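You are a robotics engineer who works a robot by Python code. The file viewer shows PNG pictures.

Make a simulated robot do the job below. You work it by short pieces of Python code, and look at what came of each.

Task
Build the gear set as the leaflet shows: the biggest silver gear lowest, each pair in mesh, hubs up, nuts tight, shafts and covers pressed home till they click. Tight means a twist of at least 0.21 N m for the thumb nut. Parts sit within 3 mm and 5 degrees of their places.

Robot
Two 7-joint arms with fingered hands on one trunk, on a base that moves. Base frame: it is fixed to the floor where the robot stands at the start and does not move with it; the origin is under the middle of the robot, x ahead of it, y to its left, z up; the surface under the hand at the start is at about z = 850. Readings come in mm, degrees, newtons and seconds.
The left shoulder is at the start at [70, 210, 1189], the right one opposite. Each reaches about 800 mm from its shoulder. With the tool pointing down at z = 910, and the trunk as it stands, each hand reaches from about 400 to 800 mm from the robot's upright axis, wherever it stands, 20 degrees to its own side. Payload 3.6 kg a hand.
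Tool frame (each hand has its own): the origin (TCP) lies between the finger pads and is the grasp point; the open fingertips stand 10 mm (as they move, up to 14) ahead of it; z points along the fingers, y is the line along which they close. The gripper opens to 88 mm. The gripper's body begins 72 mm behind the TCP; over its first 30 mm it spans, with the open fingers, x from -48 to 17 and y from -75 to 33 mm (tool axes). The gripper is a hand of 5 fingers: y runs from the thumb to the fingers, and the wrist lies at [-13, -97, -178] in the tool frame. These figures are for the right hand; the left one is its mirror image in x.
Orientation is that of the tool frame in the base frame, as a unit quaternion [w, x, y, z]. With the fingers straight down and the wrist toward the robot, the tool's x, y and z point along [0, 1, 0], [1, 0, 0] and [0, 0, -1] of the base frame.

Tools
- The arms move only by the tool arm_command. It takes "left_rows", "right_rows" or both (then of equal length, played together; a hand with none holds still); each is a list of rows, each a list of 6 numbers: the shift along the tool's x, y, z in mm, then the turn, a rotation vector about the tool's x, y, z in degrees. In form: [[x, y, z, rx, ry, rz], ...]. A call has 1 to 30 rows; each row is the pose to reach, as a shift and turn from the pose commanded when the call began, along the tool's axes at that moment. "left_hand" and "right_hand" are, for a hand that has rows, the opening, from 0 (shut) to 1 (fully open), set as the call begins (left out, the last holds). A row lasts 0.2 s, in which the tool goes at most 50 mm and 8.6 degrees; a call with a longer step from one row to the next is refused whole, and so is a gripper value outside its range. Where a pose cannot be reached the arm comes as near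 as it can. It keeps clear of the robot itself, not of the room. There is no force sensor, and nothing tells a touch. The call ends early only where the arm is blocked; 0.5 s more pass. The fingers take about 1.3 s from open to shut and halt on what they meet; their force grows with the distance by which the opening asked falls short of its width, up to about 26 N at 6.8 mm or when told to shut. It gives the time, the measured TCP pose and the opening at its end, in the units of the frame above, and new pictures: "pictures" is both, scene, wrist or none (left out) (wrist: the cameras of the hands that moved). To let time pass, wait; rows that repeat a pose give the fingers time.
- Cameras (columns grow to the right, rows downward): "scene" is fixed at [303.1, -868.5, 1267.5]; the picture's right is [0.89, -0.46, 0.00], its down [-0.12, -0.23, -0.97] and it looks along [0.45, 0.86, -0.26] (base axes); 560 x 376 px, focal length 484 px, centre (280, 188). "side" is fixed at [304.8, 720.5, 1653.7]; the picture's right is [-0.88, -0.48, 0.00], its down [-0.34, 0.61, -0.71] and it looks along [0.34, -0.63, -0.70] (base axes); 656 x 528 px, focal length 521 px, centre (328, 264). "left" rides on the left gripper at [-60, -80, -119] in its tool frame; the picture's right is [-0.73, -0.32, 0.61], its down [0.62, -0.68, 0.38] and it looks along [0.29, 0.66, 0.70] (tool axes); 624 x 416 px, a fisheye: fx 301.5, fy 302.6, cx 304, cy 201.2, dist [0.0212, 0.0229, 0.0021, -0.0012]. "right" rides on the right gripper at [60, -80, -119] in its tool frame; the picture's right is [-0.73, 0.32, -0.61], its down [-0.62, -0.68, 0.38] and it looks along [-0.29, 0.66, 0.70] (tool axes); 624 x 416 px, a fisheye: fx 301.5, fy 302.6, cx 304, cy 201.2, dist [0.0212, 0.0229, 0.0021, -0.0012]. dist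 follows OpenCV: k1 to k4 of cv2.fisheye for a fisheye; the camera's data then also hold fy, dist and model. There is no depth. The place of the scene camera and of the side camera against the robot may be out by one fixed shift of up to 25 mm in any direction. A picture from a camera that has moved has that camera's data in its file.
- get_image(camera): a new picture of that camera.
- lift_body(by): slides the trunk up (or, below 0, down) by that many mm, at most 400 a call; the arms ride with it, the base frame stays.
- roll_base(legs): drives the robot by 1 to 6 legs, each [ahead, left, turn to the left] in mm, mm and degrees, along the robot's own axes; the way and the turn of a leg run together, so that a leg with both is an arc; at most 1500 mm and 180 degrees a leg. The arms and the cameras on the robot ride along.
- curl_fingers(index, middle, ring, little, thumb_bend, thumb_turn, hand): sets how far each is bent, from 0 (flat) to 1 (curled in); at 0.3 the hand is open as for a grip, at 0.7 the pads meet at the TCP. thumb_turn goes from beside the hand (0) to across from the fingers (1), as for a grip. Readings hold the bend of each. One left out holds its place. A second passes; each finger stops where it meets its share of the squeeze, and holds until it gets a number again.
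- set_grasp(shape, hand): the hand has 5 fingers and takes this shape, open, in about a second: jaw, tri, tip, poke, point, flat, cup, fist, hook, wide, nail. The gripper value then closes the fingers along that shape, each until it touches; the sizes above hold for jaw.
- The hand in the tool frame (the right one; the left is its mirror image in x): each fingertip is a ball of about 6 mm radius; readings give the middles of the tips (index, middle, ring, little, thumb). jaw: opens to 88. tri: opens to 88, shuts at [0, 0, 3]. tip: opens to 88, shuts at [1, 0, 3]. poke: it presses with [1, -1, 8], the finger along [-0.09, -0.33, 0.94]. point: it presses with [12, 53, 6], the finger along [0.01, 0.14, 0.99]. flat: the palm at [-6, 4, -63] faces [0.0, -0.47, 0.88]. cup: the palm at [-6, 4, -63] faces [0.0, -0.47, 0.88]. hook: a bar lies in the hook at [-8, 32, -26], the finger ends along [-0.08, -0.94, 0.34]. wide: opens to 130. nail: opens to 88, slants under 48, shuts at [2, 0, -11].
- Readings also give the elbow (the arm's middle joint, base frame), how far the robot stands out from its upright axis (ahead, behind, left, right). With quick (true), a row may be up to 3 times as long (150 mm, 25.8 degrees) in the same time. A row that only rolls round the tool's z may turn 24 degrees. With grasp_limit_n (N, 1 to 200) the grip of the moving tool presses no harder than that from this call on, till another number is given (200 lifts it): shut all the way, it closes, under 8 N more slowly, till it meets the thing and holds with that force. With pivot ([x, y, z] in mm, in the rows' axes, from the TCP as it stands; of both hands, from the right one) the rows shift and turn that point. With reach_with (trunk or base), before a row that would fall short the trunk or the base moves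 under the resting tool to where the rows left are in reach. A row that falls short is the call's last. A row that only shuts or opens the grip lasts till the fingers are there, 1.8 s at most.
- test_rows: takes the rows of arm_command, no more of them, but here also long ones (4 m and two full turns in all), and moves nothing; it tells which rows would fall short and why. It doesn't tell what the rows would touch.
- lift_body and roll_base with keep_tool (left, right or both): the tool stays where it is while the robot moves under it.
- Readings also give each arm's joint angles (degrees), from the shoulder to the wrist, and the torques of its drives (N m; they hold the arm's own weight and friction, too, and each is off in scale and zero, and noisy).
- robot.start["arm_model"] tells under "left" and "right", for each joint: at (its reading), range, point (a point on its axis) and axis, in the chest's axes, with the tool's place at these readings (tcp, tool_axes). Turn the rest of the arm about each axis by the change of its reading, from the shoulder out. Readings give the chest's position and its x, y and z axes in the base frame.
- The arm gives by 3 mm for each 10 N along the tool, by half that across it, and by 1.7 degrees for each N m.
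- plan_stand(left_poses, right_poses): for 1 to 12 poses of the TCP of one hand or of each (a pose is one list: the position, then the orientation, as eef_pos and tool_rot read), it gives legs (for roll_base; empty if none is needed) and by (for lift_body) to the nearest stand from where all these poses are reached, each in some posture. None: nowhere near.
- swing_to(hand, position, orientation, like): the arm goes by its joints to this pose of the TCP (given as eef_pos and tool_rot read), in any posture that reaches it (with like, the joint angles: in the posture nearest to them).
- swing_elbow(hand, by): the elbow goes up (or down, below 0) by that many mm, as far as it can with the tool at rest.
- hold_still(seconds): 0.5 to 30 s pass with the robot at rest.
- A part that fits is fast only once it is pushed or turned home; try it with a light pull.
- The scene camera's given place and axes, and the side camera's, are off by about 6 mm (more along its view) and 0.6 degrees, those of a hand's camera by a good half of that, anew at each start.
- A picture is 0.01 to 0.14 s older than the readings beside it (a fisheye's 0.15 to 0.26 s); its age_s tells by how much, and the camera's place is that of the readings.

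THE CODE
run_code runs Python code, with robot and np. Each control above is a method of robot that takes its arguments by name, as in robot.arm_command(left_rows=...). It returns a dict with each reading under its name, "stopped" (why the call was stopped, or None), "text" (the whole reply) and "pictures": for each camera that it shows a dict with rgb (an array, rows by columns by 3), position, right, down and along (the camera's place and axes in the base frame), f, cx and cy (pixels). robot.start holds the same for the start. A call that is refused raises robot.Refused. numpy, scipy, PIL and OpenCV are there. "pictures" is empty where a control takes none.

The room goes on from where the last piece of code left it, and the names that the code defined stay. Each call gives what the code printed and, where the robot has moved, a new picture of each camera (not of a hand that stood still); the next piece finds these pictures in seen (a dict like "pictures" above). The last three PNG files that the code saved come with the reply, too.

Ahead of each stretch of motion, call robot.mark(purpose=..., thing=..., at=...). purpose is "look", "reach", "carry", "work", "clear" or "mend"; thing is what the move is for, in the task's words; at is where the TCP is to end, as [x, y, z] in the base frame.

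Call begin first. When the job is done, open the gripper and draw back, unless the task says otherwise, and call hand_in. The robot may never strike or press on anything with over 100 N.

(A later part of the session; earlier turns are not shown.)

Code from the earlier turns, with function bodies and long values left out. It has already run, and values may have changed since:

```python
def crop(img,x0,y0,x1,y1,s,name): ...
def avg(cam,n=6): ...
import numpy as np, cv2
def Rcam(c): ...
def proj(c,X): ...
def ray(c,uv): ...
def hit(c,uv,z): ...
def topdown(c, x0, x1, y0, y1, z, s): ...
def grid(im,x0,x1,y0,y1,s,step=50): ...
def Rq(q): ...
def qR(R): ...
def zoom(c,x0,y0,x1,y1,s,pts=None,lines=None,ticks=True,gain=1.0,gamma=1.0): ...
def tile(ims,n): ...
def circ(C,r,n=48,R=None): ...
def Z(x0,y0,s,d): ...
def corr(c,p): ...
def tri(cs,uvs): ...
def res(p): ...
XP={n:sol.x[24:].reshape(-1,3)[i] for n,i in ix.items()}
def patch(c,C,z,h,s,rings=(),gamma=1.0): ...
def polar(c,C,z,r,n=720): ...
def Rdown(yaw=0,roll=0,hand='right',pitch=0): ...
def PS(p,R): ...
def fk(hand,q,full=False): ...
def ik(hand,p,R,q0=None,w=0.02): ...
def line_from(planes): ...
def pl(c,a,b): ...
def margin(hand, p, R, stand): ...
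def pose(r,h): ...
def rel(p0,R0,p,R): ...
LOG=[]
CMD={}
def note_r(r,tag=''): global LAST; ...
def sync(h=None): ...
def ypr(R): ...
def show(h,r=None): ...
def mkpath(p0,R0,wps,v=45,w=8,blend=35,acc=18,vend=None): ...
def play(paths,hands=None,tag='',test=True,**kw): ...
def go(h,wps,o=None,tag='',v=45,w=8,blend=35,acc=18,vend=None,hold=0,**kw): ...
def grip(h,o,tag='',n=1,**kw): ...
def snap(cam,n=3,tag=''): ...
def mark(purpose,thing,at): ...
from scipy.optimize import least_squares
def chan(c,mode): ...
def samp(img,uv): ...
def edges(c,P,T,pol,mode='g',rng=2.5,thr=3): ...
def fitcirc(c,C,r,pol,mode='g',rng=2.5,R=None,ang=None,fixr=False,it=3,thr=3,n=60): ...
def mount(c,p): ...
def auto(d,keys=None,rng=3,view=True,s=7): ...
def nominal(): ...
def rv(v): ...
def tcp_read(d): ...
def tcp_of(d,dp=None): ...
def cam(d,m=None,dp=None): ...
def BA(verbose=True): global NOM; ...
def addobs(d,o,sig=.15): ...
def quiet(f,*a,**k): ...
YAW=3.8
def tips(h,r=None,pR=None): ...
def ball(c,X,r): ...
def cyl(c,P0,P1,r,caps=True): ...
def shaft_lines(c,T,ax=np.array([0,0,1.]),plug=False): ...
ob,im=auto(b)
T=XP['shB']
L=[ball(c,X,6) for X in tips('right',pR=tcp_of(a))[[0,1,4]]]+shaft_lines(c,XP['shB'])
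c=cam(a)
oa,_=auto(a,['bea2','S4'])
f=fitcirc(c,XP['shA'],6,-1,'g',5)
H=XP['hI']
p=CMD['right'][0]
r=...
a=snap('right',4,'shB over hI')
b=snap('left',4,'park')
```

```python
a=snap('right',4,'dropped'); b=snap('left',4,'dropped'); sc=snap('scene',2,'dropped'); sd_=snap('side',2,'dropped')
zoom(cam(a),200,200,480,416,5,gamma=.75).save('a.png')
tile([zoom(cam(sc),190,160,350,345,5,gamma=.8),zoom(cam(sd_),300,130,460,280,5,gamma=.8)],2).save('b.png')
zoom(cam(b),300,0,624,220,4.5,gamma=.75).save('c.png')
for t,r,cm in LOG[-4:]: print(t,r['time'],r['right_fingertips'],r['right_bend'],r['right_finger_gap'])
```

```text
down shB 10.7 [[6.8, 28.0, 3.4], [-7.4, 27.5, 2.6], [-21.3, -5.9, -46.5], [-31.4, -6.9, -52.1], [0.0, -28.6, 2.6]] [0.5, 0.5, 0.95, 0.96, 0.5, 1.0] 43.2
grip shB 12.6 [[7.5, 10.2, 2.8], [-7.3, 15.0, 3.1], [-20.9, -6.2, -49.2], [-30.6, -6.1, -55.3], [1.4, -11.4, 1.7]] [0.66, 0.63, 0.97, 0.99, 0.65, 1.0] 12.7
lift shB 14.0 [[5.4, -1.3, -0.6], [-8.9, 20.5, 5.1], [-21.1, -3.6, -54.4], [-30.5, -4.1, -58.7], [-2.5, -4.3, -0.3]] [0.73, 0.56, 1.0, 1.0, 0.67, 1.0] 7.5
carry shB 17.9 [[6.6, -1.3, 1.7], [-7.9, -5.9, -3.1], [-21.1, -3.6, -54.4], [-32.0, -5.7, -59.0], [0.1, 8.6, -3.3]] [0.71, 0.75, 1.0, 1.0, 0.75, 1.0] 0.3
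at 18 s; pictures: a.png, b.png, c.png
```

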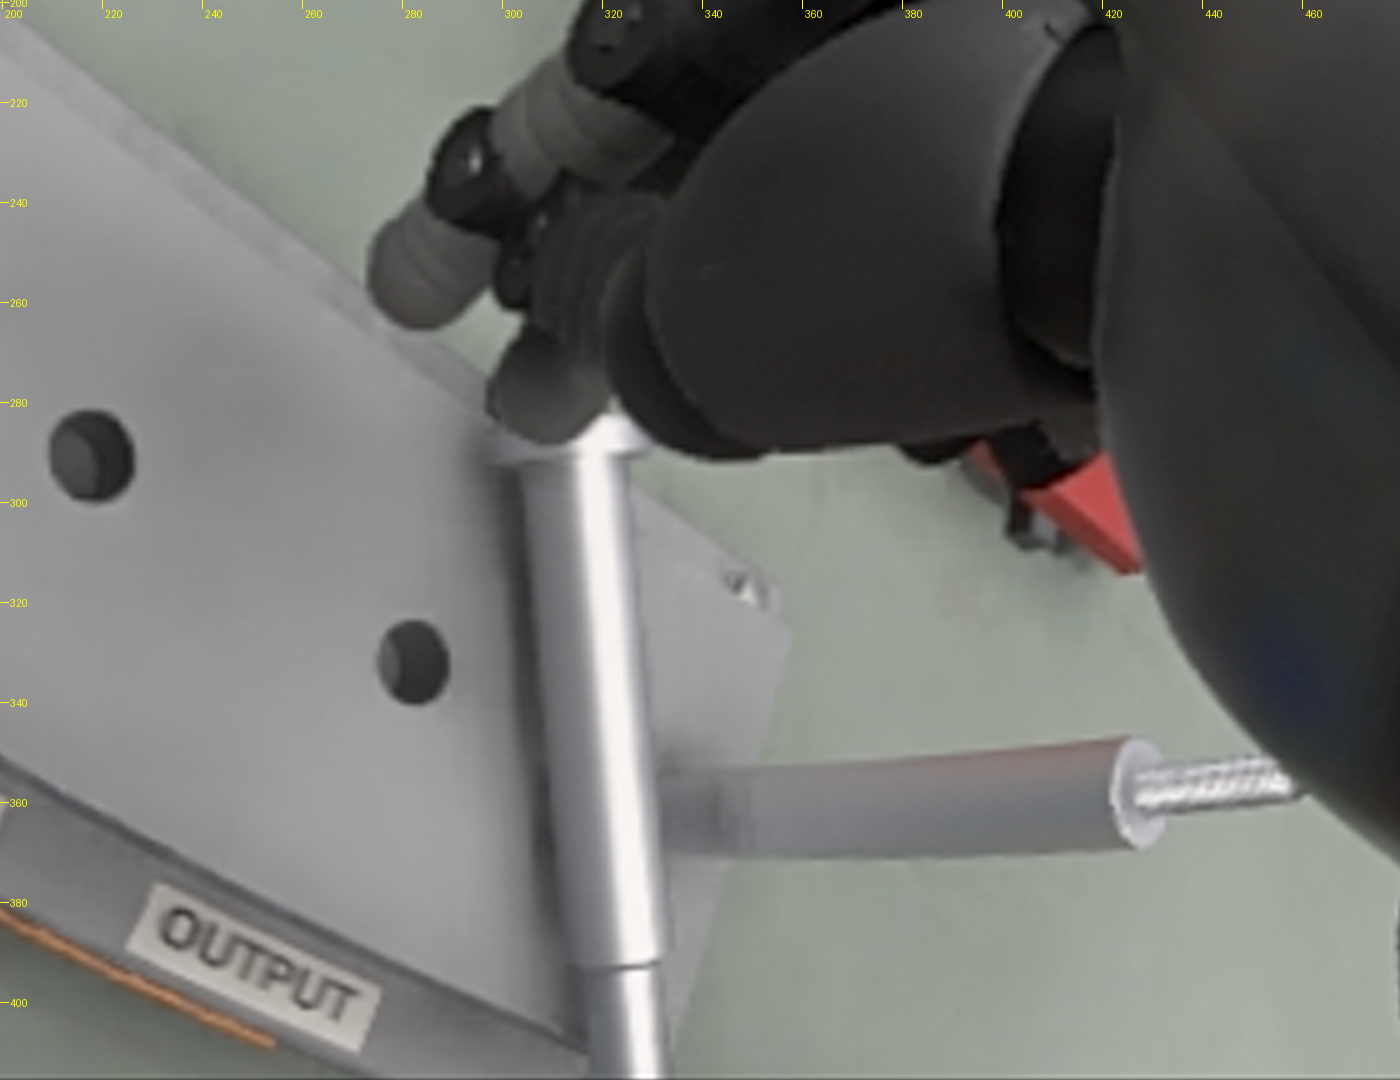

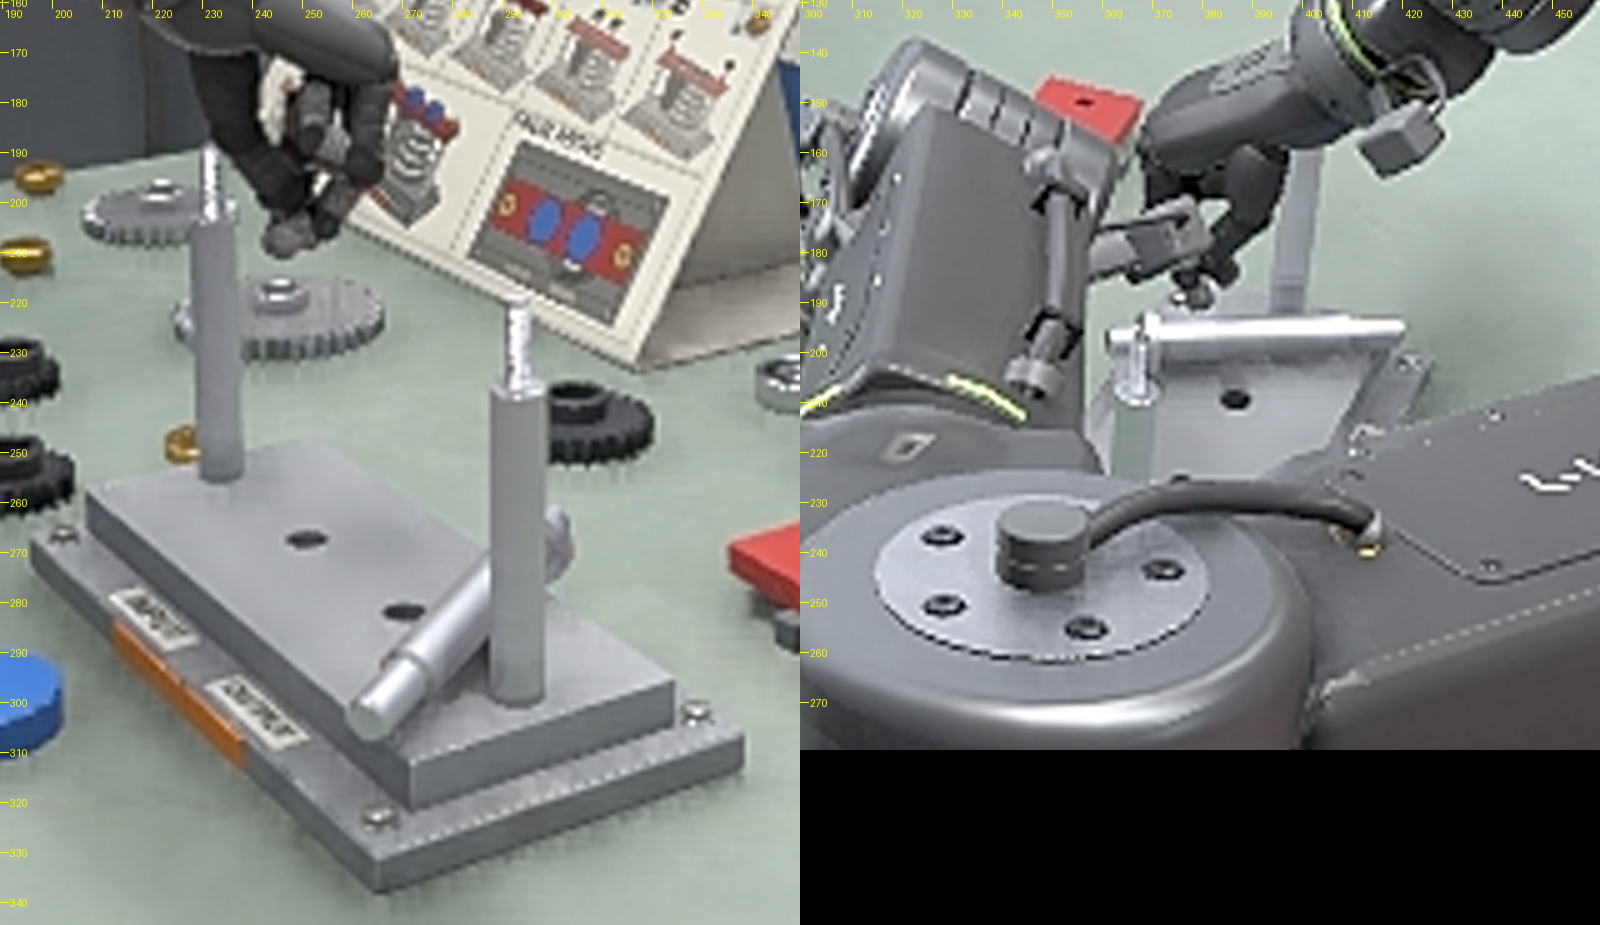

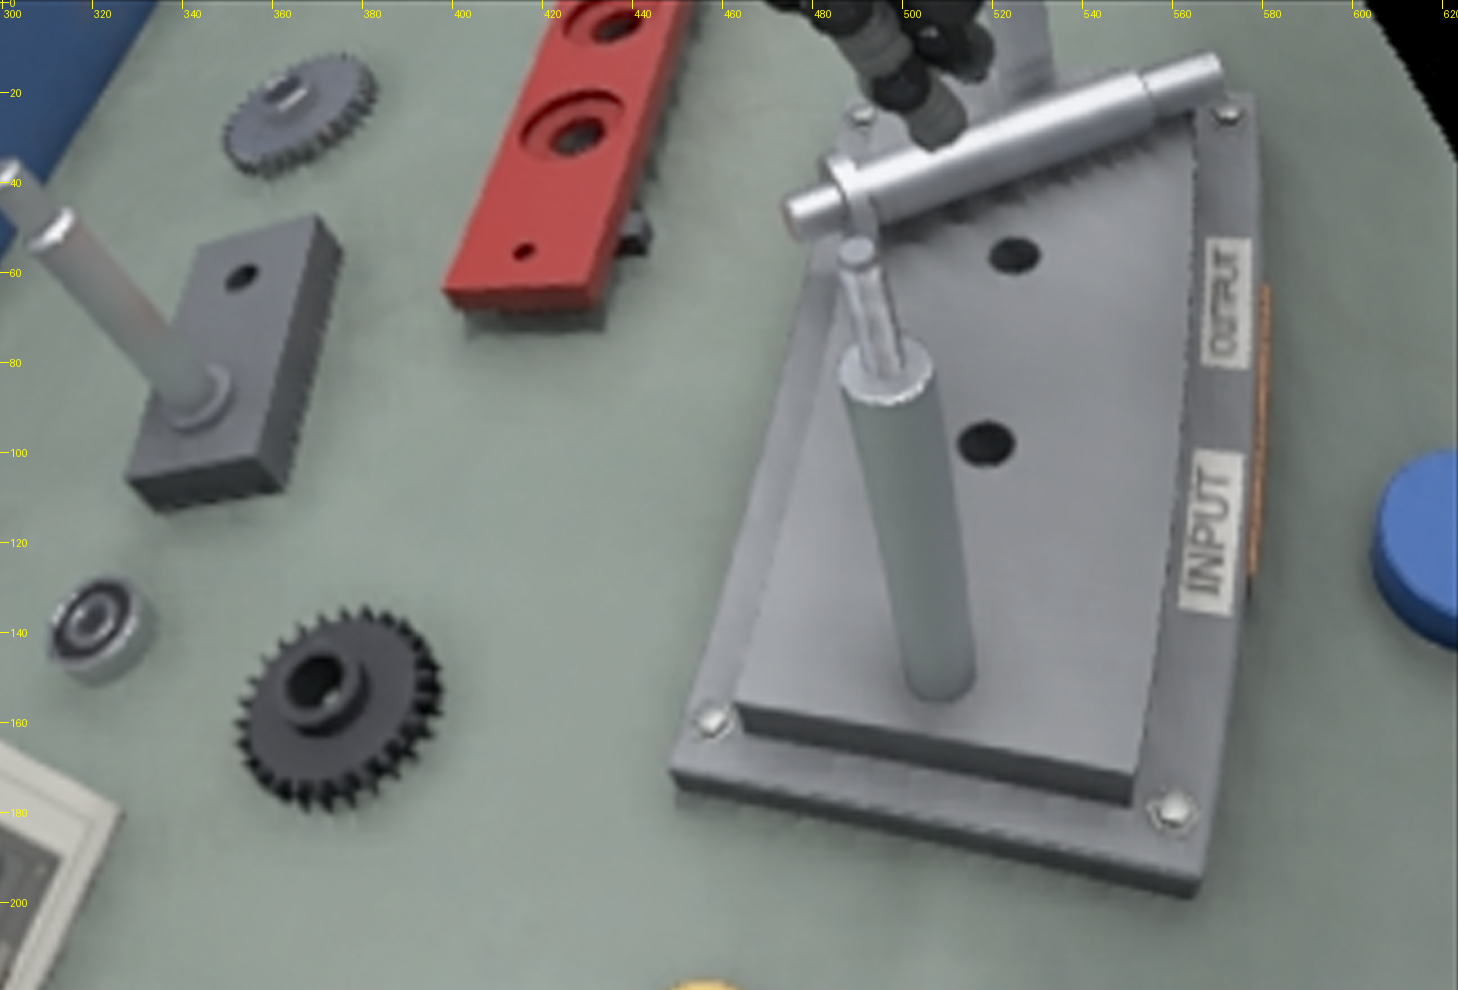

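```python
oa,im=auto(a,['hI','hO','ring1','B4','S1','B2','bea2']); addobs(a,oa)
ob,im2=auto(b,['hI','hO','ring1','B4','S1','B2','B1','bea2','brL','cov2']); addobs(b,ob)
BA()
ca,cb,cs,cd=cam(a),cam(b),cam(sc),cam(sd_)
zp=lambda x0,y0,s,X,Y:np.array([X/s+x0-.5,Y/s+y0-.5])
top=tri([cb,cs,cd],[zp(300,0,4.5,1219,72),zp(190,160,5,370,716),zp(300,130,5,1404-800,330)])
bot=tri([cb,cd],[zp(300,0,4.5,793,219),zp(300,130,5,1110-800,339)])
print(top,bot,np.linalg.norm(top-bot))
ax=(top-bot)/np.linalg.norm(top-bot); print(ax)
def shaft_lines(c,T,ax=np.array([0,0,1.]),plug=False):
    L=cyl(c,T-1.2*ax,T-27*ax,7.25)+cyl(c,T-29*ax,T-121*ax,9.5)+cyl(c,T-121*ax,T-125*ax,15)
    return L+(cyl(c,T-125*ax,T-143*ax,7.25) if plug else [])
zoom(ca,250,250,400,416,6,lines=shaft_lines(ca,top,ax,True),gamma=.75).save('a.png')
tile([zoom(cs,240,240,330,320,8,lines=shaft_lines(cs,top,ax,True)),zoom(cd,345,160,435,240,8,lines=shaft_lines(cd,top,ax,True))],2).save('b.png')
zoom(cb,460,0,590,70,11,lines=shaft_lines(cb,top,ax,True)).save('c.png')
pR=XP['pRs']; d=pR-top; print('post along',-d[:2]@ax[:2]/np.linalg.norm(ax[:2]),'aside',np.cross(ax[:2],d[:2]))
```

```text
hI d [-0.   0.7] r 7.73 rms 0.14 share 1.0 
hO d [0.  0.9] r 7.77 rms 0.11 share 1.0 
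ring1 d [ 0.1 -0.2] r 10.21 rms 0.12 share 1.0 
B4 d [-0.8  0.2] r 9.58 rms 0.18 share 1.0 
S1 d [-1.1 -1.7] r 9.96 rms 0.22 share 0.92 
B2 d [ 0.4 -1. ] r 10.61 rms 0.15 share 0.73 
bea2 d [-1.2  0.4] r 17.25 rms 0.22 share 0.93 
hI d [0.2 0.7] r 7.64 rms 0.11 share 1.0 
hO d [0.1 1. ] r 7.49 rms 0.08 share 1.0 
ring1 d [0.3 0.4] r 10.11 rms 0.12 share 1.0 
B4 d [0.  0.4] r 9.31 rms 0.13 share 0.88 
S1 d [-0.1 -0. ] r 9.92 rms 0.18 share 0.98 
B2 d [0.3 0.7] r 10.59 rms 0.13 share 1.0 
B1 d [0.1 0.4] r 10.68 rms 0.19 share 1.0 
bea2 d [-0.6  0.4] r 17.18 rms 0.21 share 0.97 
brL d [-0.4  0.7] r 3.93 rms 0.08 share 1.0 
cov2 d [0.3 0.5] r 24.92 rms 0.11 share 1.0 
BA rms 0.63 449 5
right mount shift (tool) [-0.61  1.07  1.01] rot [0.   0.14 0.02] sd [1.27 1.03 1.36 0.06 0.06 0.06]
left mount shift (tool) [-0.93  0.41 -1.5 ] rot [ 0.05 -0.    0.01] sd [1.25 1.04 1.36 0.06 0.07 0.06]
10 right grip shB [-0.31 -0.13 -0.24 -0.01 -0.06  0.01]
14 right dropped [-0.22 -0.01  0.58  0.05  0.07 -0.03]
15 left dropped [-0.18 -0.15  0.18 -0.   -0.    0.02]
hI [ 637.79 -122.82  883.85] [0.79 0.8  1.81] hO [ 642.35 -192.75  883.83]
  outlier 2 side B2 [0.3 0.9]
[ 590.06456389 -268.94725384  894.02579607] [ 699.02909111 -171.97139795  912.85639314] 147.07880949331644
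[-0.7408581  -0.65934621 -0.12803066]
post along 47.03833775644982 aside 32.558171233554944
at 18 s; pictures: a.png, b.png, c.png
```

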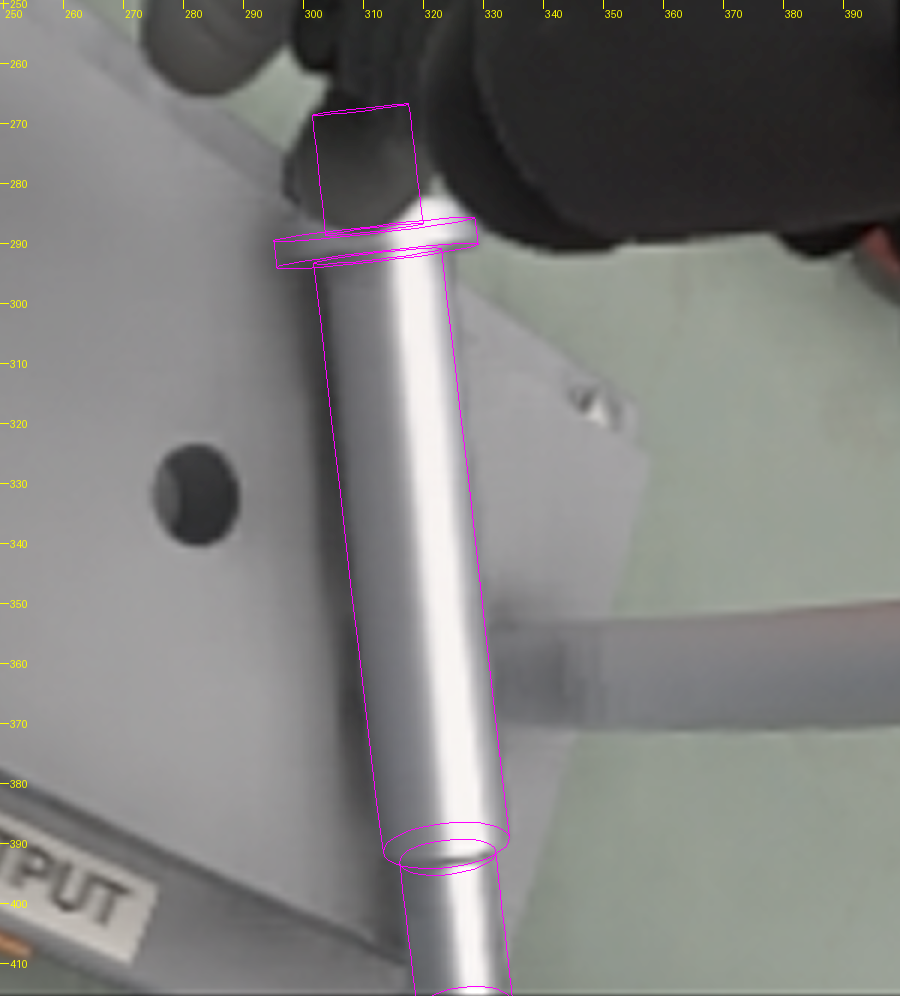

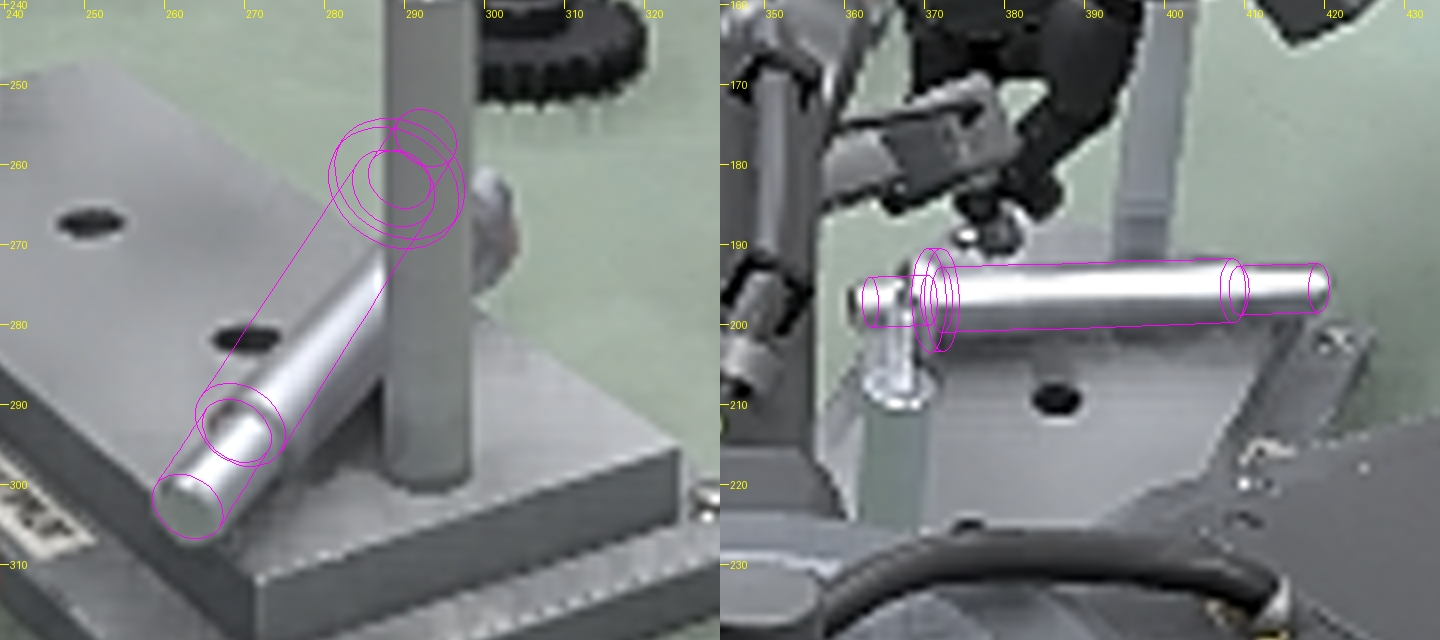

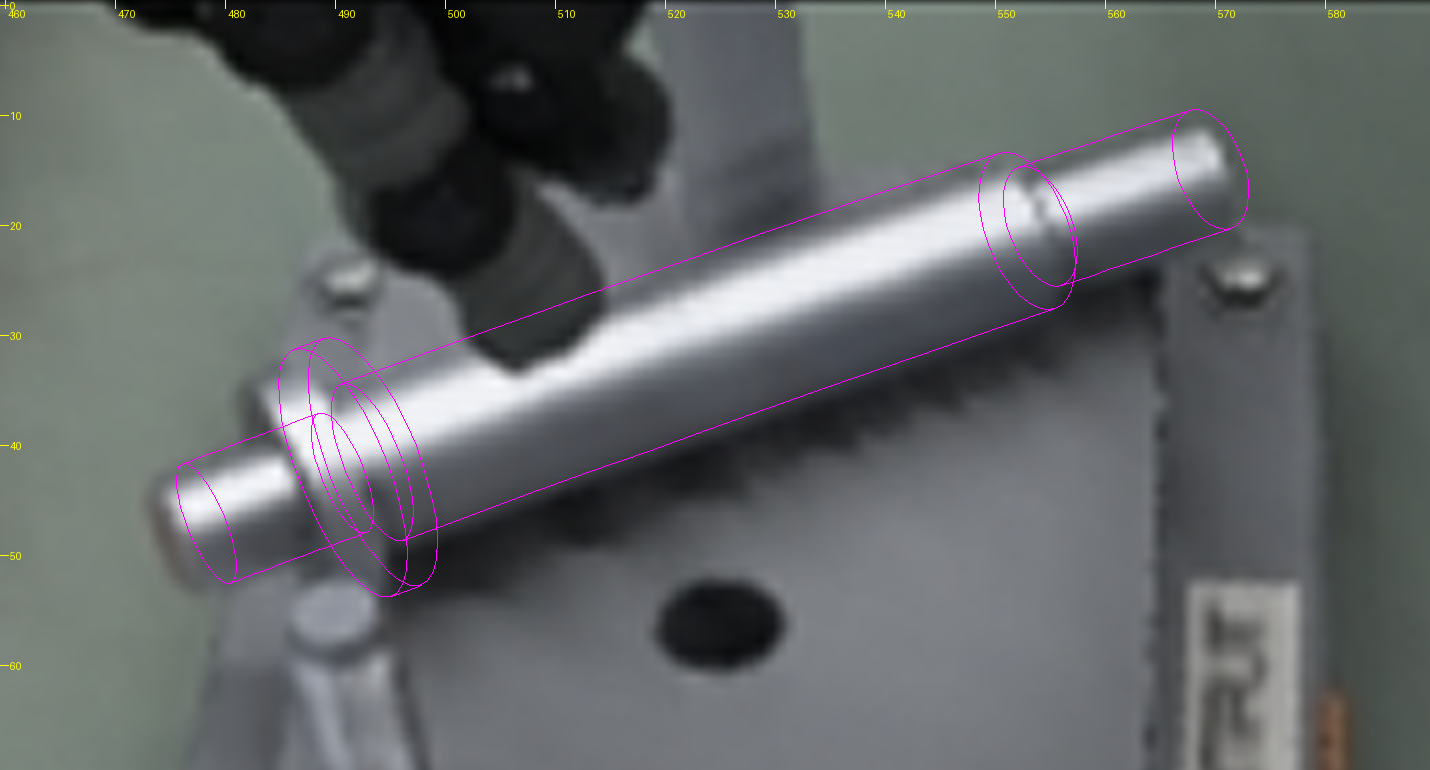

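```python
zt=XP['hI'][2]+9.5
print(hit(cb,zp(300,0,4.5,793,219),zt),hit(cd,zp(300,130,5,1110-800,339),zt),hit(cb,zp(300,0,4.5,1219,72),zt),hit(cs,zp(190,160,5,370,716),zt))
def cyl_edges(c,T,ax,s0,s1,r,n=14,mode='g',rng=2.5,pol=0,sides=(1,-1),thr=2):
    P0=T-s0*ax;P1=T-s1*ax; v=P0-c['position']; v-=ax*(v@ax); D=np.linalg.norm(v); v/=D; u=np.cross(ax,v); s=r/D; out=[]
    for sg in sides:
        o=(sg*u*np.sqrt(1-s*s)-v*s); P=np.linspace(P0+r*o,P1+r*o,n)
        e,nn,st=edges(c,P,(np.tile(o,(n,1)),np.tile(ax,(n,1))),pol,mode,rng,thr); out+=[(x,w) for x,w in zip(e,st) if w>0]
    return out
def ray_line_dist(c,uv,T,ax):
    d=ray(c,uv); n=np.cross(d,ax); n/=np.linalg.norm(n,axis=-1)[...,None]; return np.abs(n@(T-c['position']))
bot=hit(cb,zp(300,0,4.5,793,219),zt); top[2]=zt
ax=(top-bot)/np.linalg.norm(top-bot); print(top,bot,np.linalg.norm(top-bot),ax)
zoom(ca,250,250,400,416,6,lines=shaft_lines(ca,top,ax,True),gamma=.75).save('a.png')
tile([zoom(cs,240,240,330,320,8,lines=shaft_lines(cs,top,ax,True)),zoom(cd,345,160,435,240,8,lines=shaft_lines(cd,top,ax,True))],2).save('b.png')
zoom(cb,460,0,590,70,11,lines=shaft_lines(cb,top,ax,True)).save('c.png')
d=XP['pRs']-top; print('post along',-d[:2]@ax[:2],'aside',ax[0]*d[1]-ax[1]*d[0],XP['pRs'],XP['pRt'],XP['pLs'],XP['cFR'])
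```

```text
[ 708.42010329 -193.00386993  893.34915517] [ 710.01208754 -195.84656028  893.34915517] [ 589.82655591 -268.14023757  893.34915517] [ 592.52364345 -266.83651407  893.34915517]
[ 590.06456389 -268.94725384  893.34915517] [ 708.42010329 -193.00386993  893.34915517] 140.6251445049312 [-0.84163853 -0.54004129  0.        ]
post along 51.58677128984457 aside 25.082070442943532 [ 647.02733164 -262.19830433  988.09585099] [ 647.02803075 -262.18810418 1016.86858264] [633.4291557  -52.92476416 988.08940011] [ 598.30935465 -282.1117429   883.78862026]
at 18 s; pictures: a.png, b.png, c.png
```

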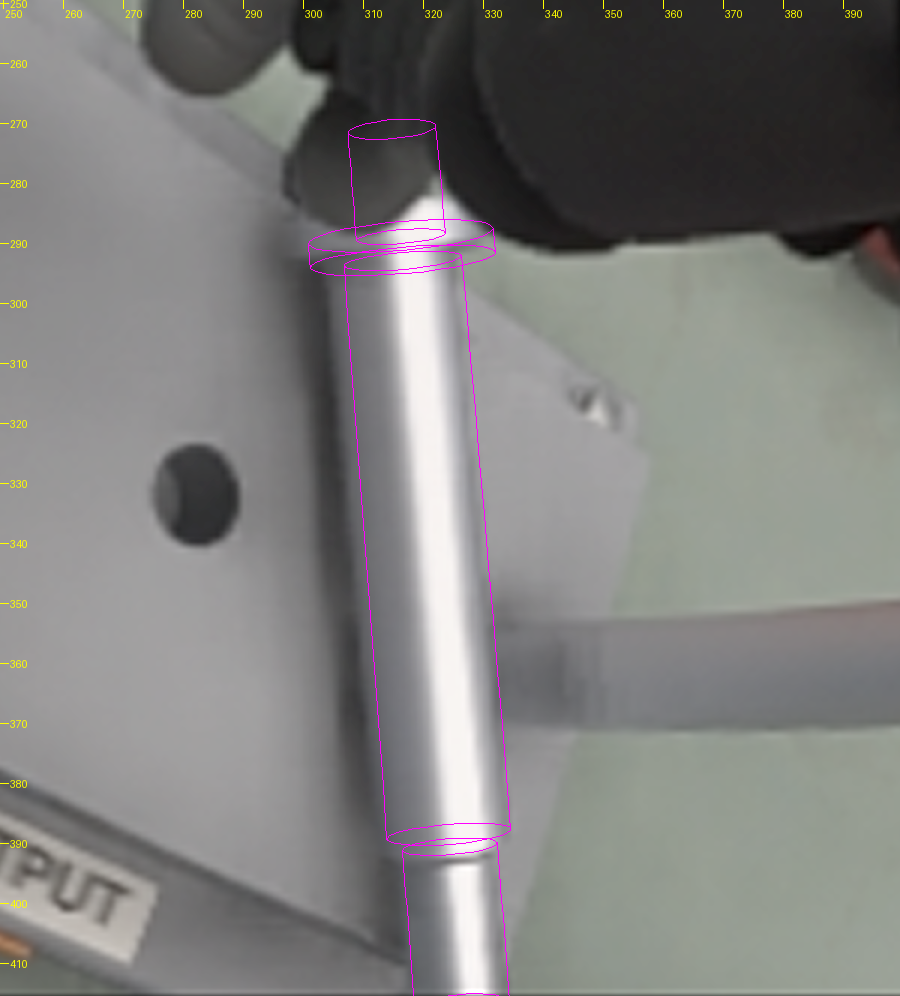

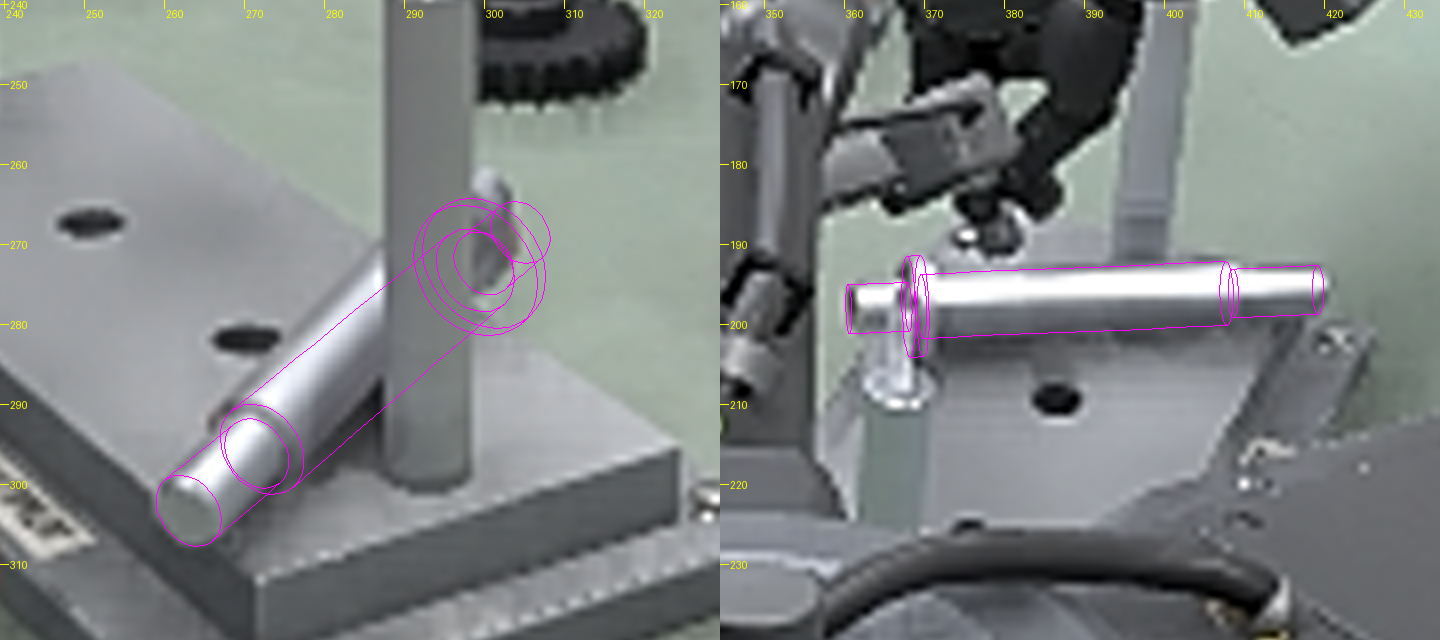

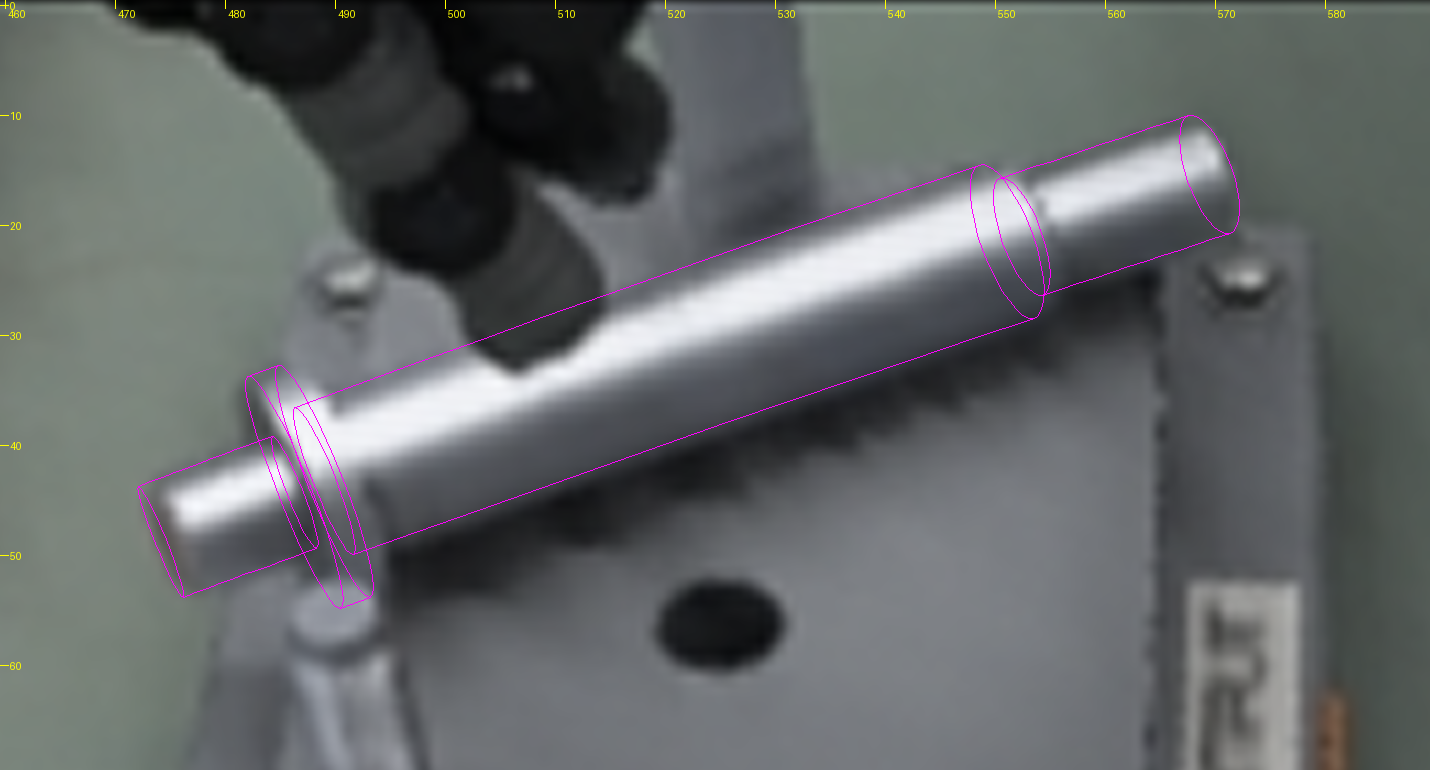

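```python
CMD['right']=(tcp_of(a)[0],Rdown(YAW))
T=XP['shA']; print(T)
mark('reach','shaft',[T[0],T[1],T[2]-42])
r=note_r(robot.set_grasp(shape='tip',hand='right'),'tip'); print(r['right_fingertips'],r['right_bend'],r['right_finger_gap'])
r=go('right',[([720,-119,1040],None),([T[0]-30,T[1],1035],None),([T[0],T[1],1018],Rdown(YAW))],o=0.42,tag='to shA'); print(r['right_fingertips'],r['right_bend'])
a=snap('right',4,'over shA'); sc=snap('scene',2,'over shA'); sd_=snap('side',2,'over shA'); b=snap('left',3,'over shA')
c=cam(a); oa,_=auto(a,['bea2','S4','B4','brL']); f=fitcirc(c,XP['shA'],6,-1,'g',5); print(f['C']-XP['shA'],f['r'],f['share']); oa['shA']=f['uv']; addobs(a,oa,.2); BA()
c=cam(a); print(tcp_of(a)[0],XP['shA'])
L=[ball(c,X,6) for X in tips('right',pR=tcp_of(a))]+shaft_lines(c,XP['shA'])
zoom(c,170,150,420,340,5.5,lines=L,gamma=.6).save('a.png')
c=cam(sc); c2=cam(sd_)
tile([zoom(c,330,130,420,230,8,lines=[ball(c,X,6) for X in tips('right')],gamma=.6),zoom(c2,225,95,315,195,8,lines=[ball(c2,X,6) for X in tips('right')],gamma=.6)],2).save('b.png')
```

```text
[ 919.58428106 -118.47148794 1000.47546609]
[[0.8, 46.1, 2.8], [-7.5, -3.9, -37.9], [-21.2, -5.6, -48.4], [-31.1, -6.9, -54.6], [-0.7, -47.6, 1.0]] [0.32, 0.92, 0.96, 0.98, 0.34, 0.98] 79.6
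right t=21.3 pos [ 921.1 -118.3 1017.4] ypr [ 3.89 -0.08 -0.08] gap 38.3 | meas-cmd [ 1.5  0.2 -0.6] rot [-0.08  0.08  0.09]
   q [92.7, 13.1, -112.9, 55.5, -104.1, 45.7, -128.9] tq [16.77, -0.02, 4.2, -1.9, -0.24, -0.33, 0.04] stopped None
[[0.0, 23.7, 3.3], [-8.2, -2.6, -40.0], [-20.9, -6.1, -45.9], [-29.7, -6.0, -52.8], [0.2, -25.3, 2.4]] [0.53, 0.93, 0.95, 0.96, 0.52, 1.0]
bea2 d [ 1.5 -0. ] r 17.63 rms 0.11 share 1.0 
S4 d [ 1.5 -0.6] r 10.15 rms 0.21 share 0.95 
B4 d [ 1.6 -0.6] r 10.64 rms 0.15 share 0.97 
[ 0.82539053 -0.56500182  0.        ] 5.915583388870648 1.0
BA rms 0.65 463 3
right mount shift (tool) [-0.57  0.89  1.12] rot [-0.02  0.14  0.05] sd [1.26 1.03 1.36 0.06 0.05 0.06]
left mount shift (tool) [-0.71  0.29 -1.5 ] rot [0.06 0.   0.04] sd [1.25 1.03 1.36 0.06 0.06 0.06]
14 right dropped [-0.07  0.05  0.55  0.05  0.05 -0.02]
15 left dropped [-0.18 -0.14  0.16 -0.   -0.    0.02]
18 right over shA [-0.59  0.3  -0.06 -0.01  0.14  0.  ]
hI [ 637.72 -122.77  883.57] [0.79 0.8  1.8 ] hO [ 642.24 -192.74  883.55]
  outlier 2 side B2 [0.3 0.9]
[ 920.09702137 -117.95233851 1017.97818251] [ 919.43422727 -118.62368825 1000.48172679]
at 21 s; pictures: scene, right, side, a.png, b.png
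```

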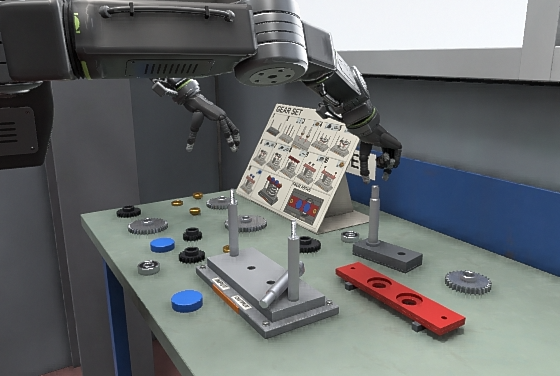

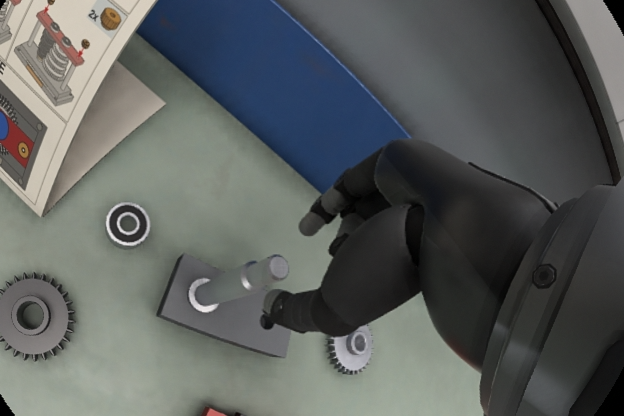

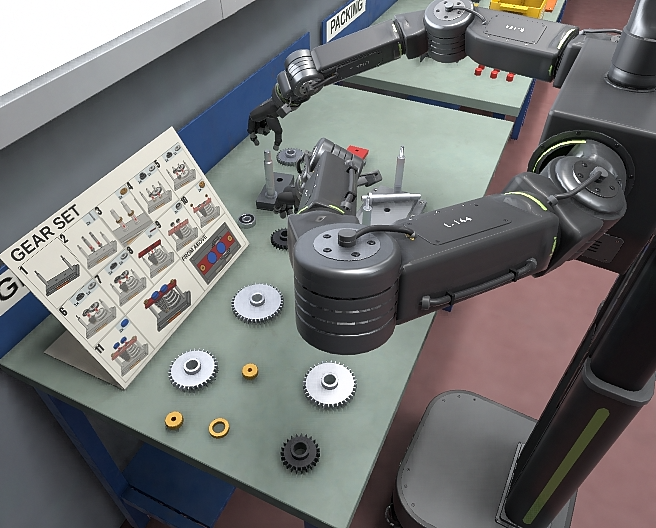

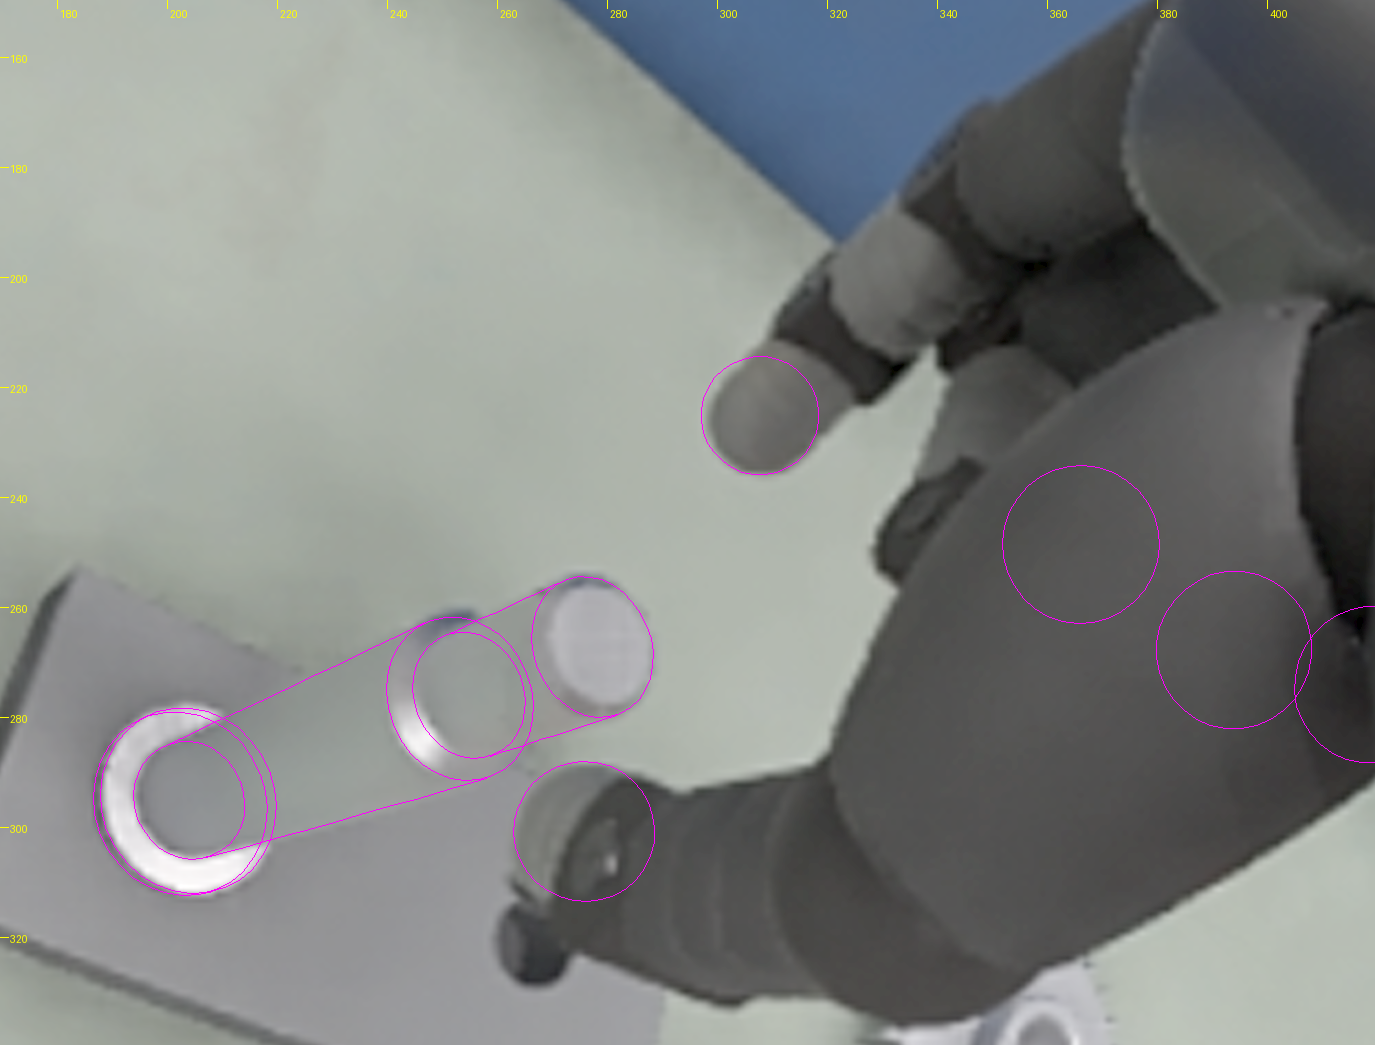

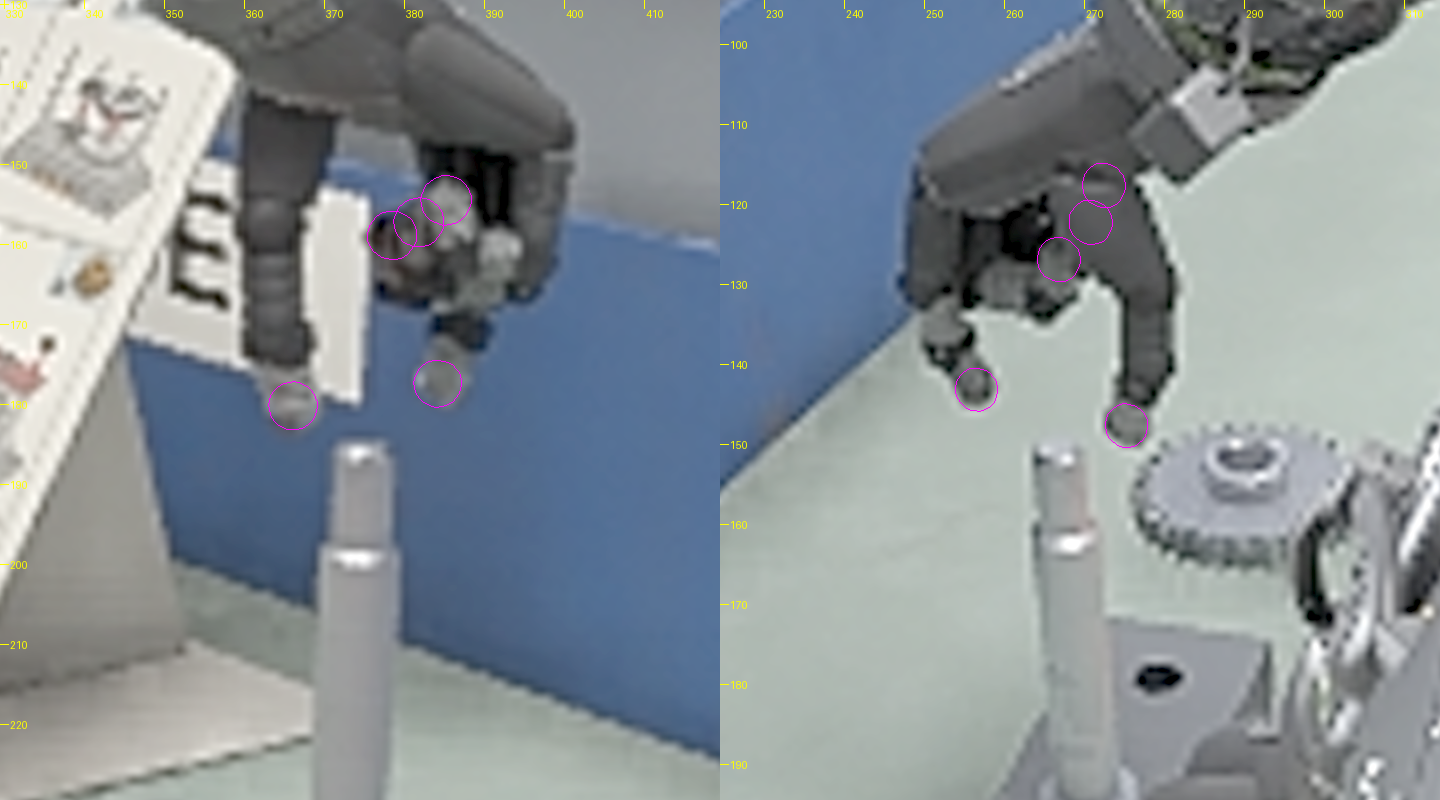

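```python
def est(d):  # best TCP estimate becomes the tracked command
    p,R=tcp_of(d); CMD[d['cam']]=(p,CMD[d['cam']][1]); return p
def locate(d,keys,extra=None,rng=3,pr=True):
    """refine this picture's pose from known marks (map held fixed)"""
    d['tr']=tcp_read(d); d.pop('dp',None)
    o,_=quiet(auto,d,keys,rng)
    if extra: o.update(extra)
    ks=list(o); X=np.array([XP[k] for k in ks]); uv=np.array([o[k] for k in ks])
    s=least_squares(lambda x:np.r_[((proj(cam(d,None,x),X)-uv)/.2).ravel(),x/np.array([.35]*3+[.07]*3)],np.zeros(6),loss='soft_l1',f_scale=2)
    d['dp']=s.x; d['o']=o
    if pr: print('locate',d['cam'],ks,'dp',s.x.round(2),'max res px',np.abs(proj(cam(d),X)-uv).max().round(2),'tcp',tcp_of(d)[0].round(2),ypr(tcp_of(d)[1]).round(2))
    return tcp_of(d)
est(a); T=XP['shA']
r=go('right',[([T[0],T[1]-.2,T[2]-14],Rdown(YAW))],v=15,acc=8,tag='down shA')
a=snap('right',4,'at shA'); locate(a,['bea2','S4','B4']); c=cam(a)
f=fitcirc(c,XP['shA'],6,-1,'g',5); print(f['C']-XP['shA'],f['r'],f['share'])
f=fitcirc(c,XP['shA']-[0,0,121],15,-1,'g',3); print('collar',f['C']-XP['shA'],f['r'],f['rms'],f['share'])
L=[ball(c,X,6) for X in tips('right',pR=tcp_of(a))[[0,4]]]+shaft_lines(c,XP['shA'])
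zoom(c,170,170,380,330,6,lines=L,gamma=.6).save('a.png')
```

```text
right t=23.3 pos [ 920.2 -118.8  987.9] ypr [3.81 0.   0.  ] gap 38.3 | meas-cmd [0.8 0.  1.4] rot [0.   0.   0.01]
   q [89.6, 12.3, -114.0, 53.7, -106.1, 43.0, -127.5] tq [17.75, 1.1, 4.29, -1.28, -0.17, -0.22, -0.01] stopped None
locate right ['bea2', 'S4', 'B4'] dp [ 0.92 -0.26 -1.4  -0.02 -0.04  0.02] max res px 0.31 tcp [ 920.85 -119.41  986.63] [ 3.87  0.03 -0.09]
[-1.02525379  0.77350638  0.        ] 6.503481073311312 0.38333333333333336
collar [   0.63503934   -0.49788355 -121.        ] 15.112305912024423 0.1318345572676208 0.75
at 23 s; pictures: scene, right, side, a.png
```

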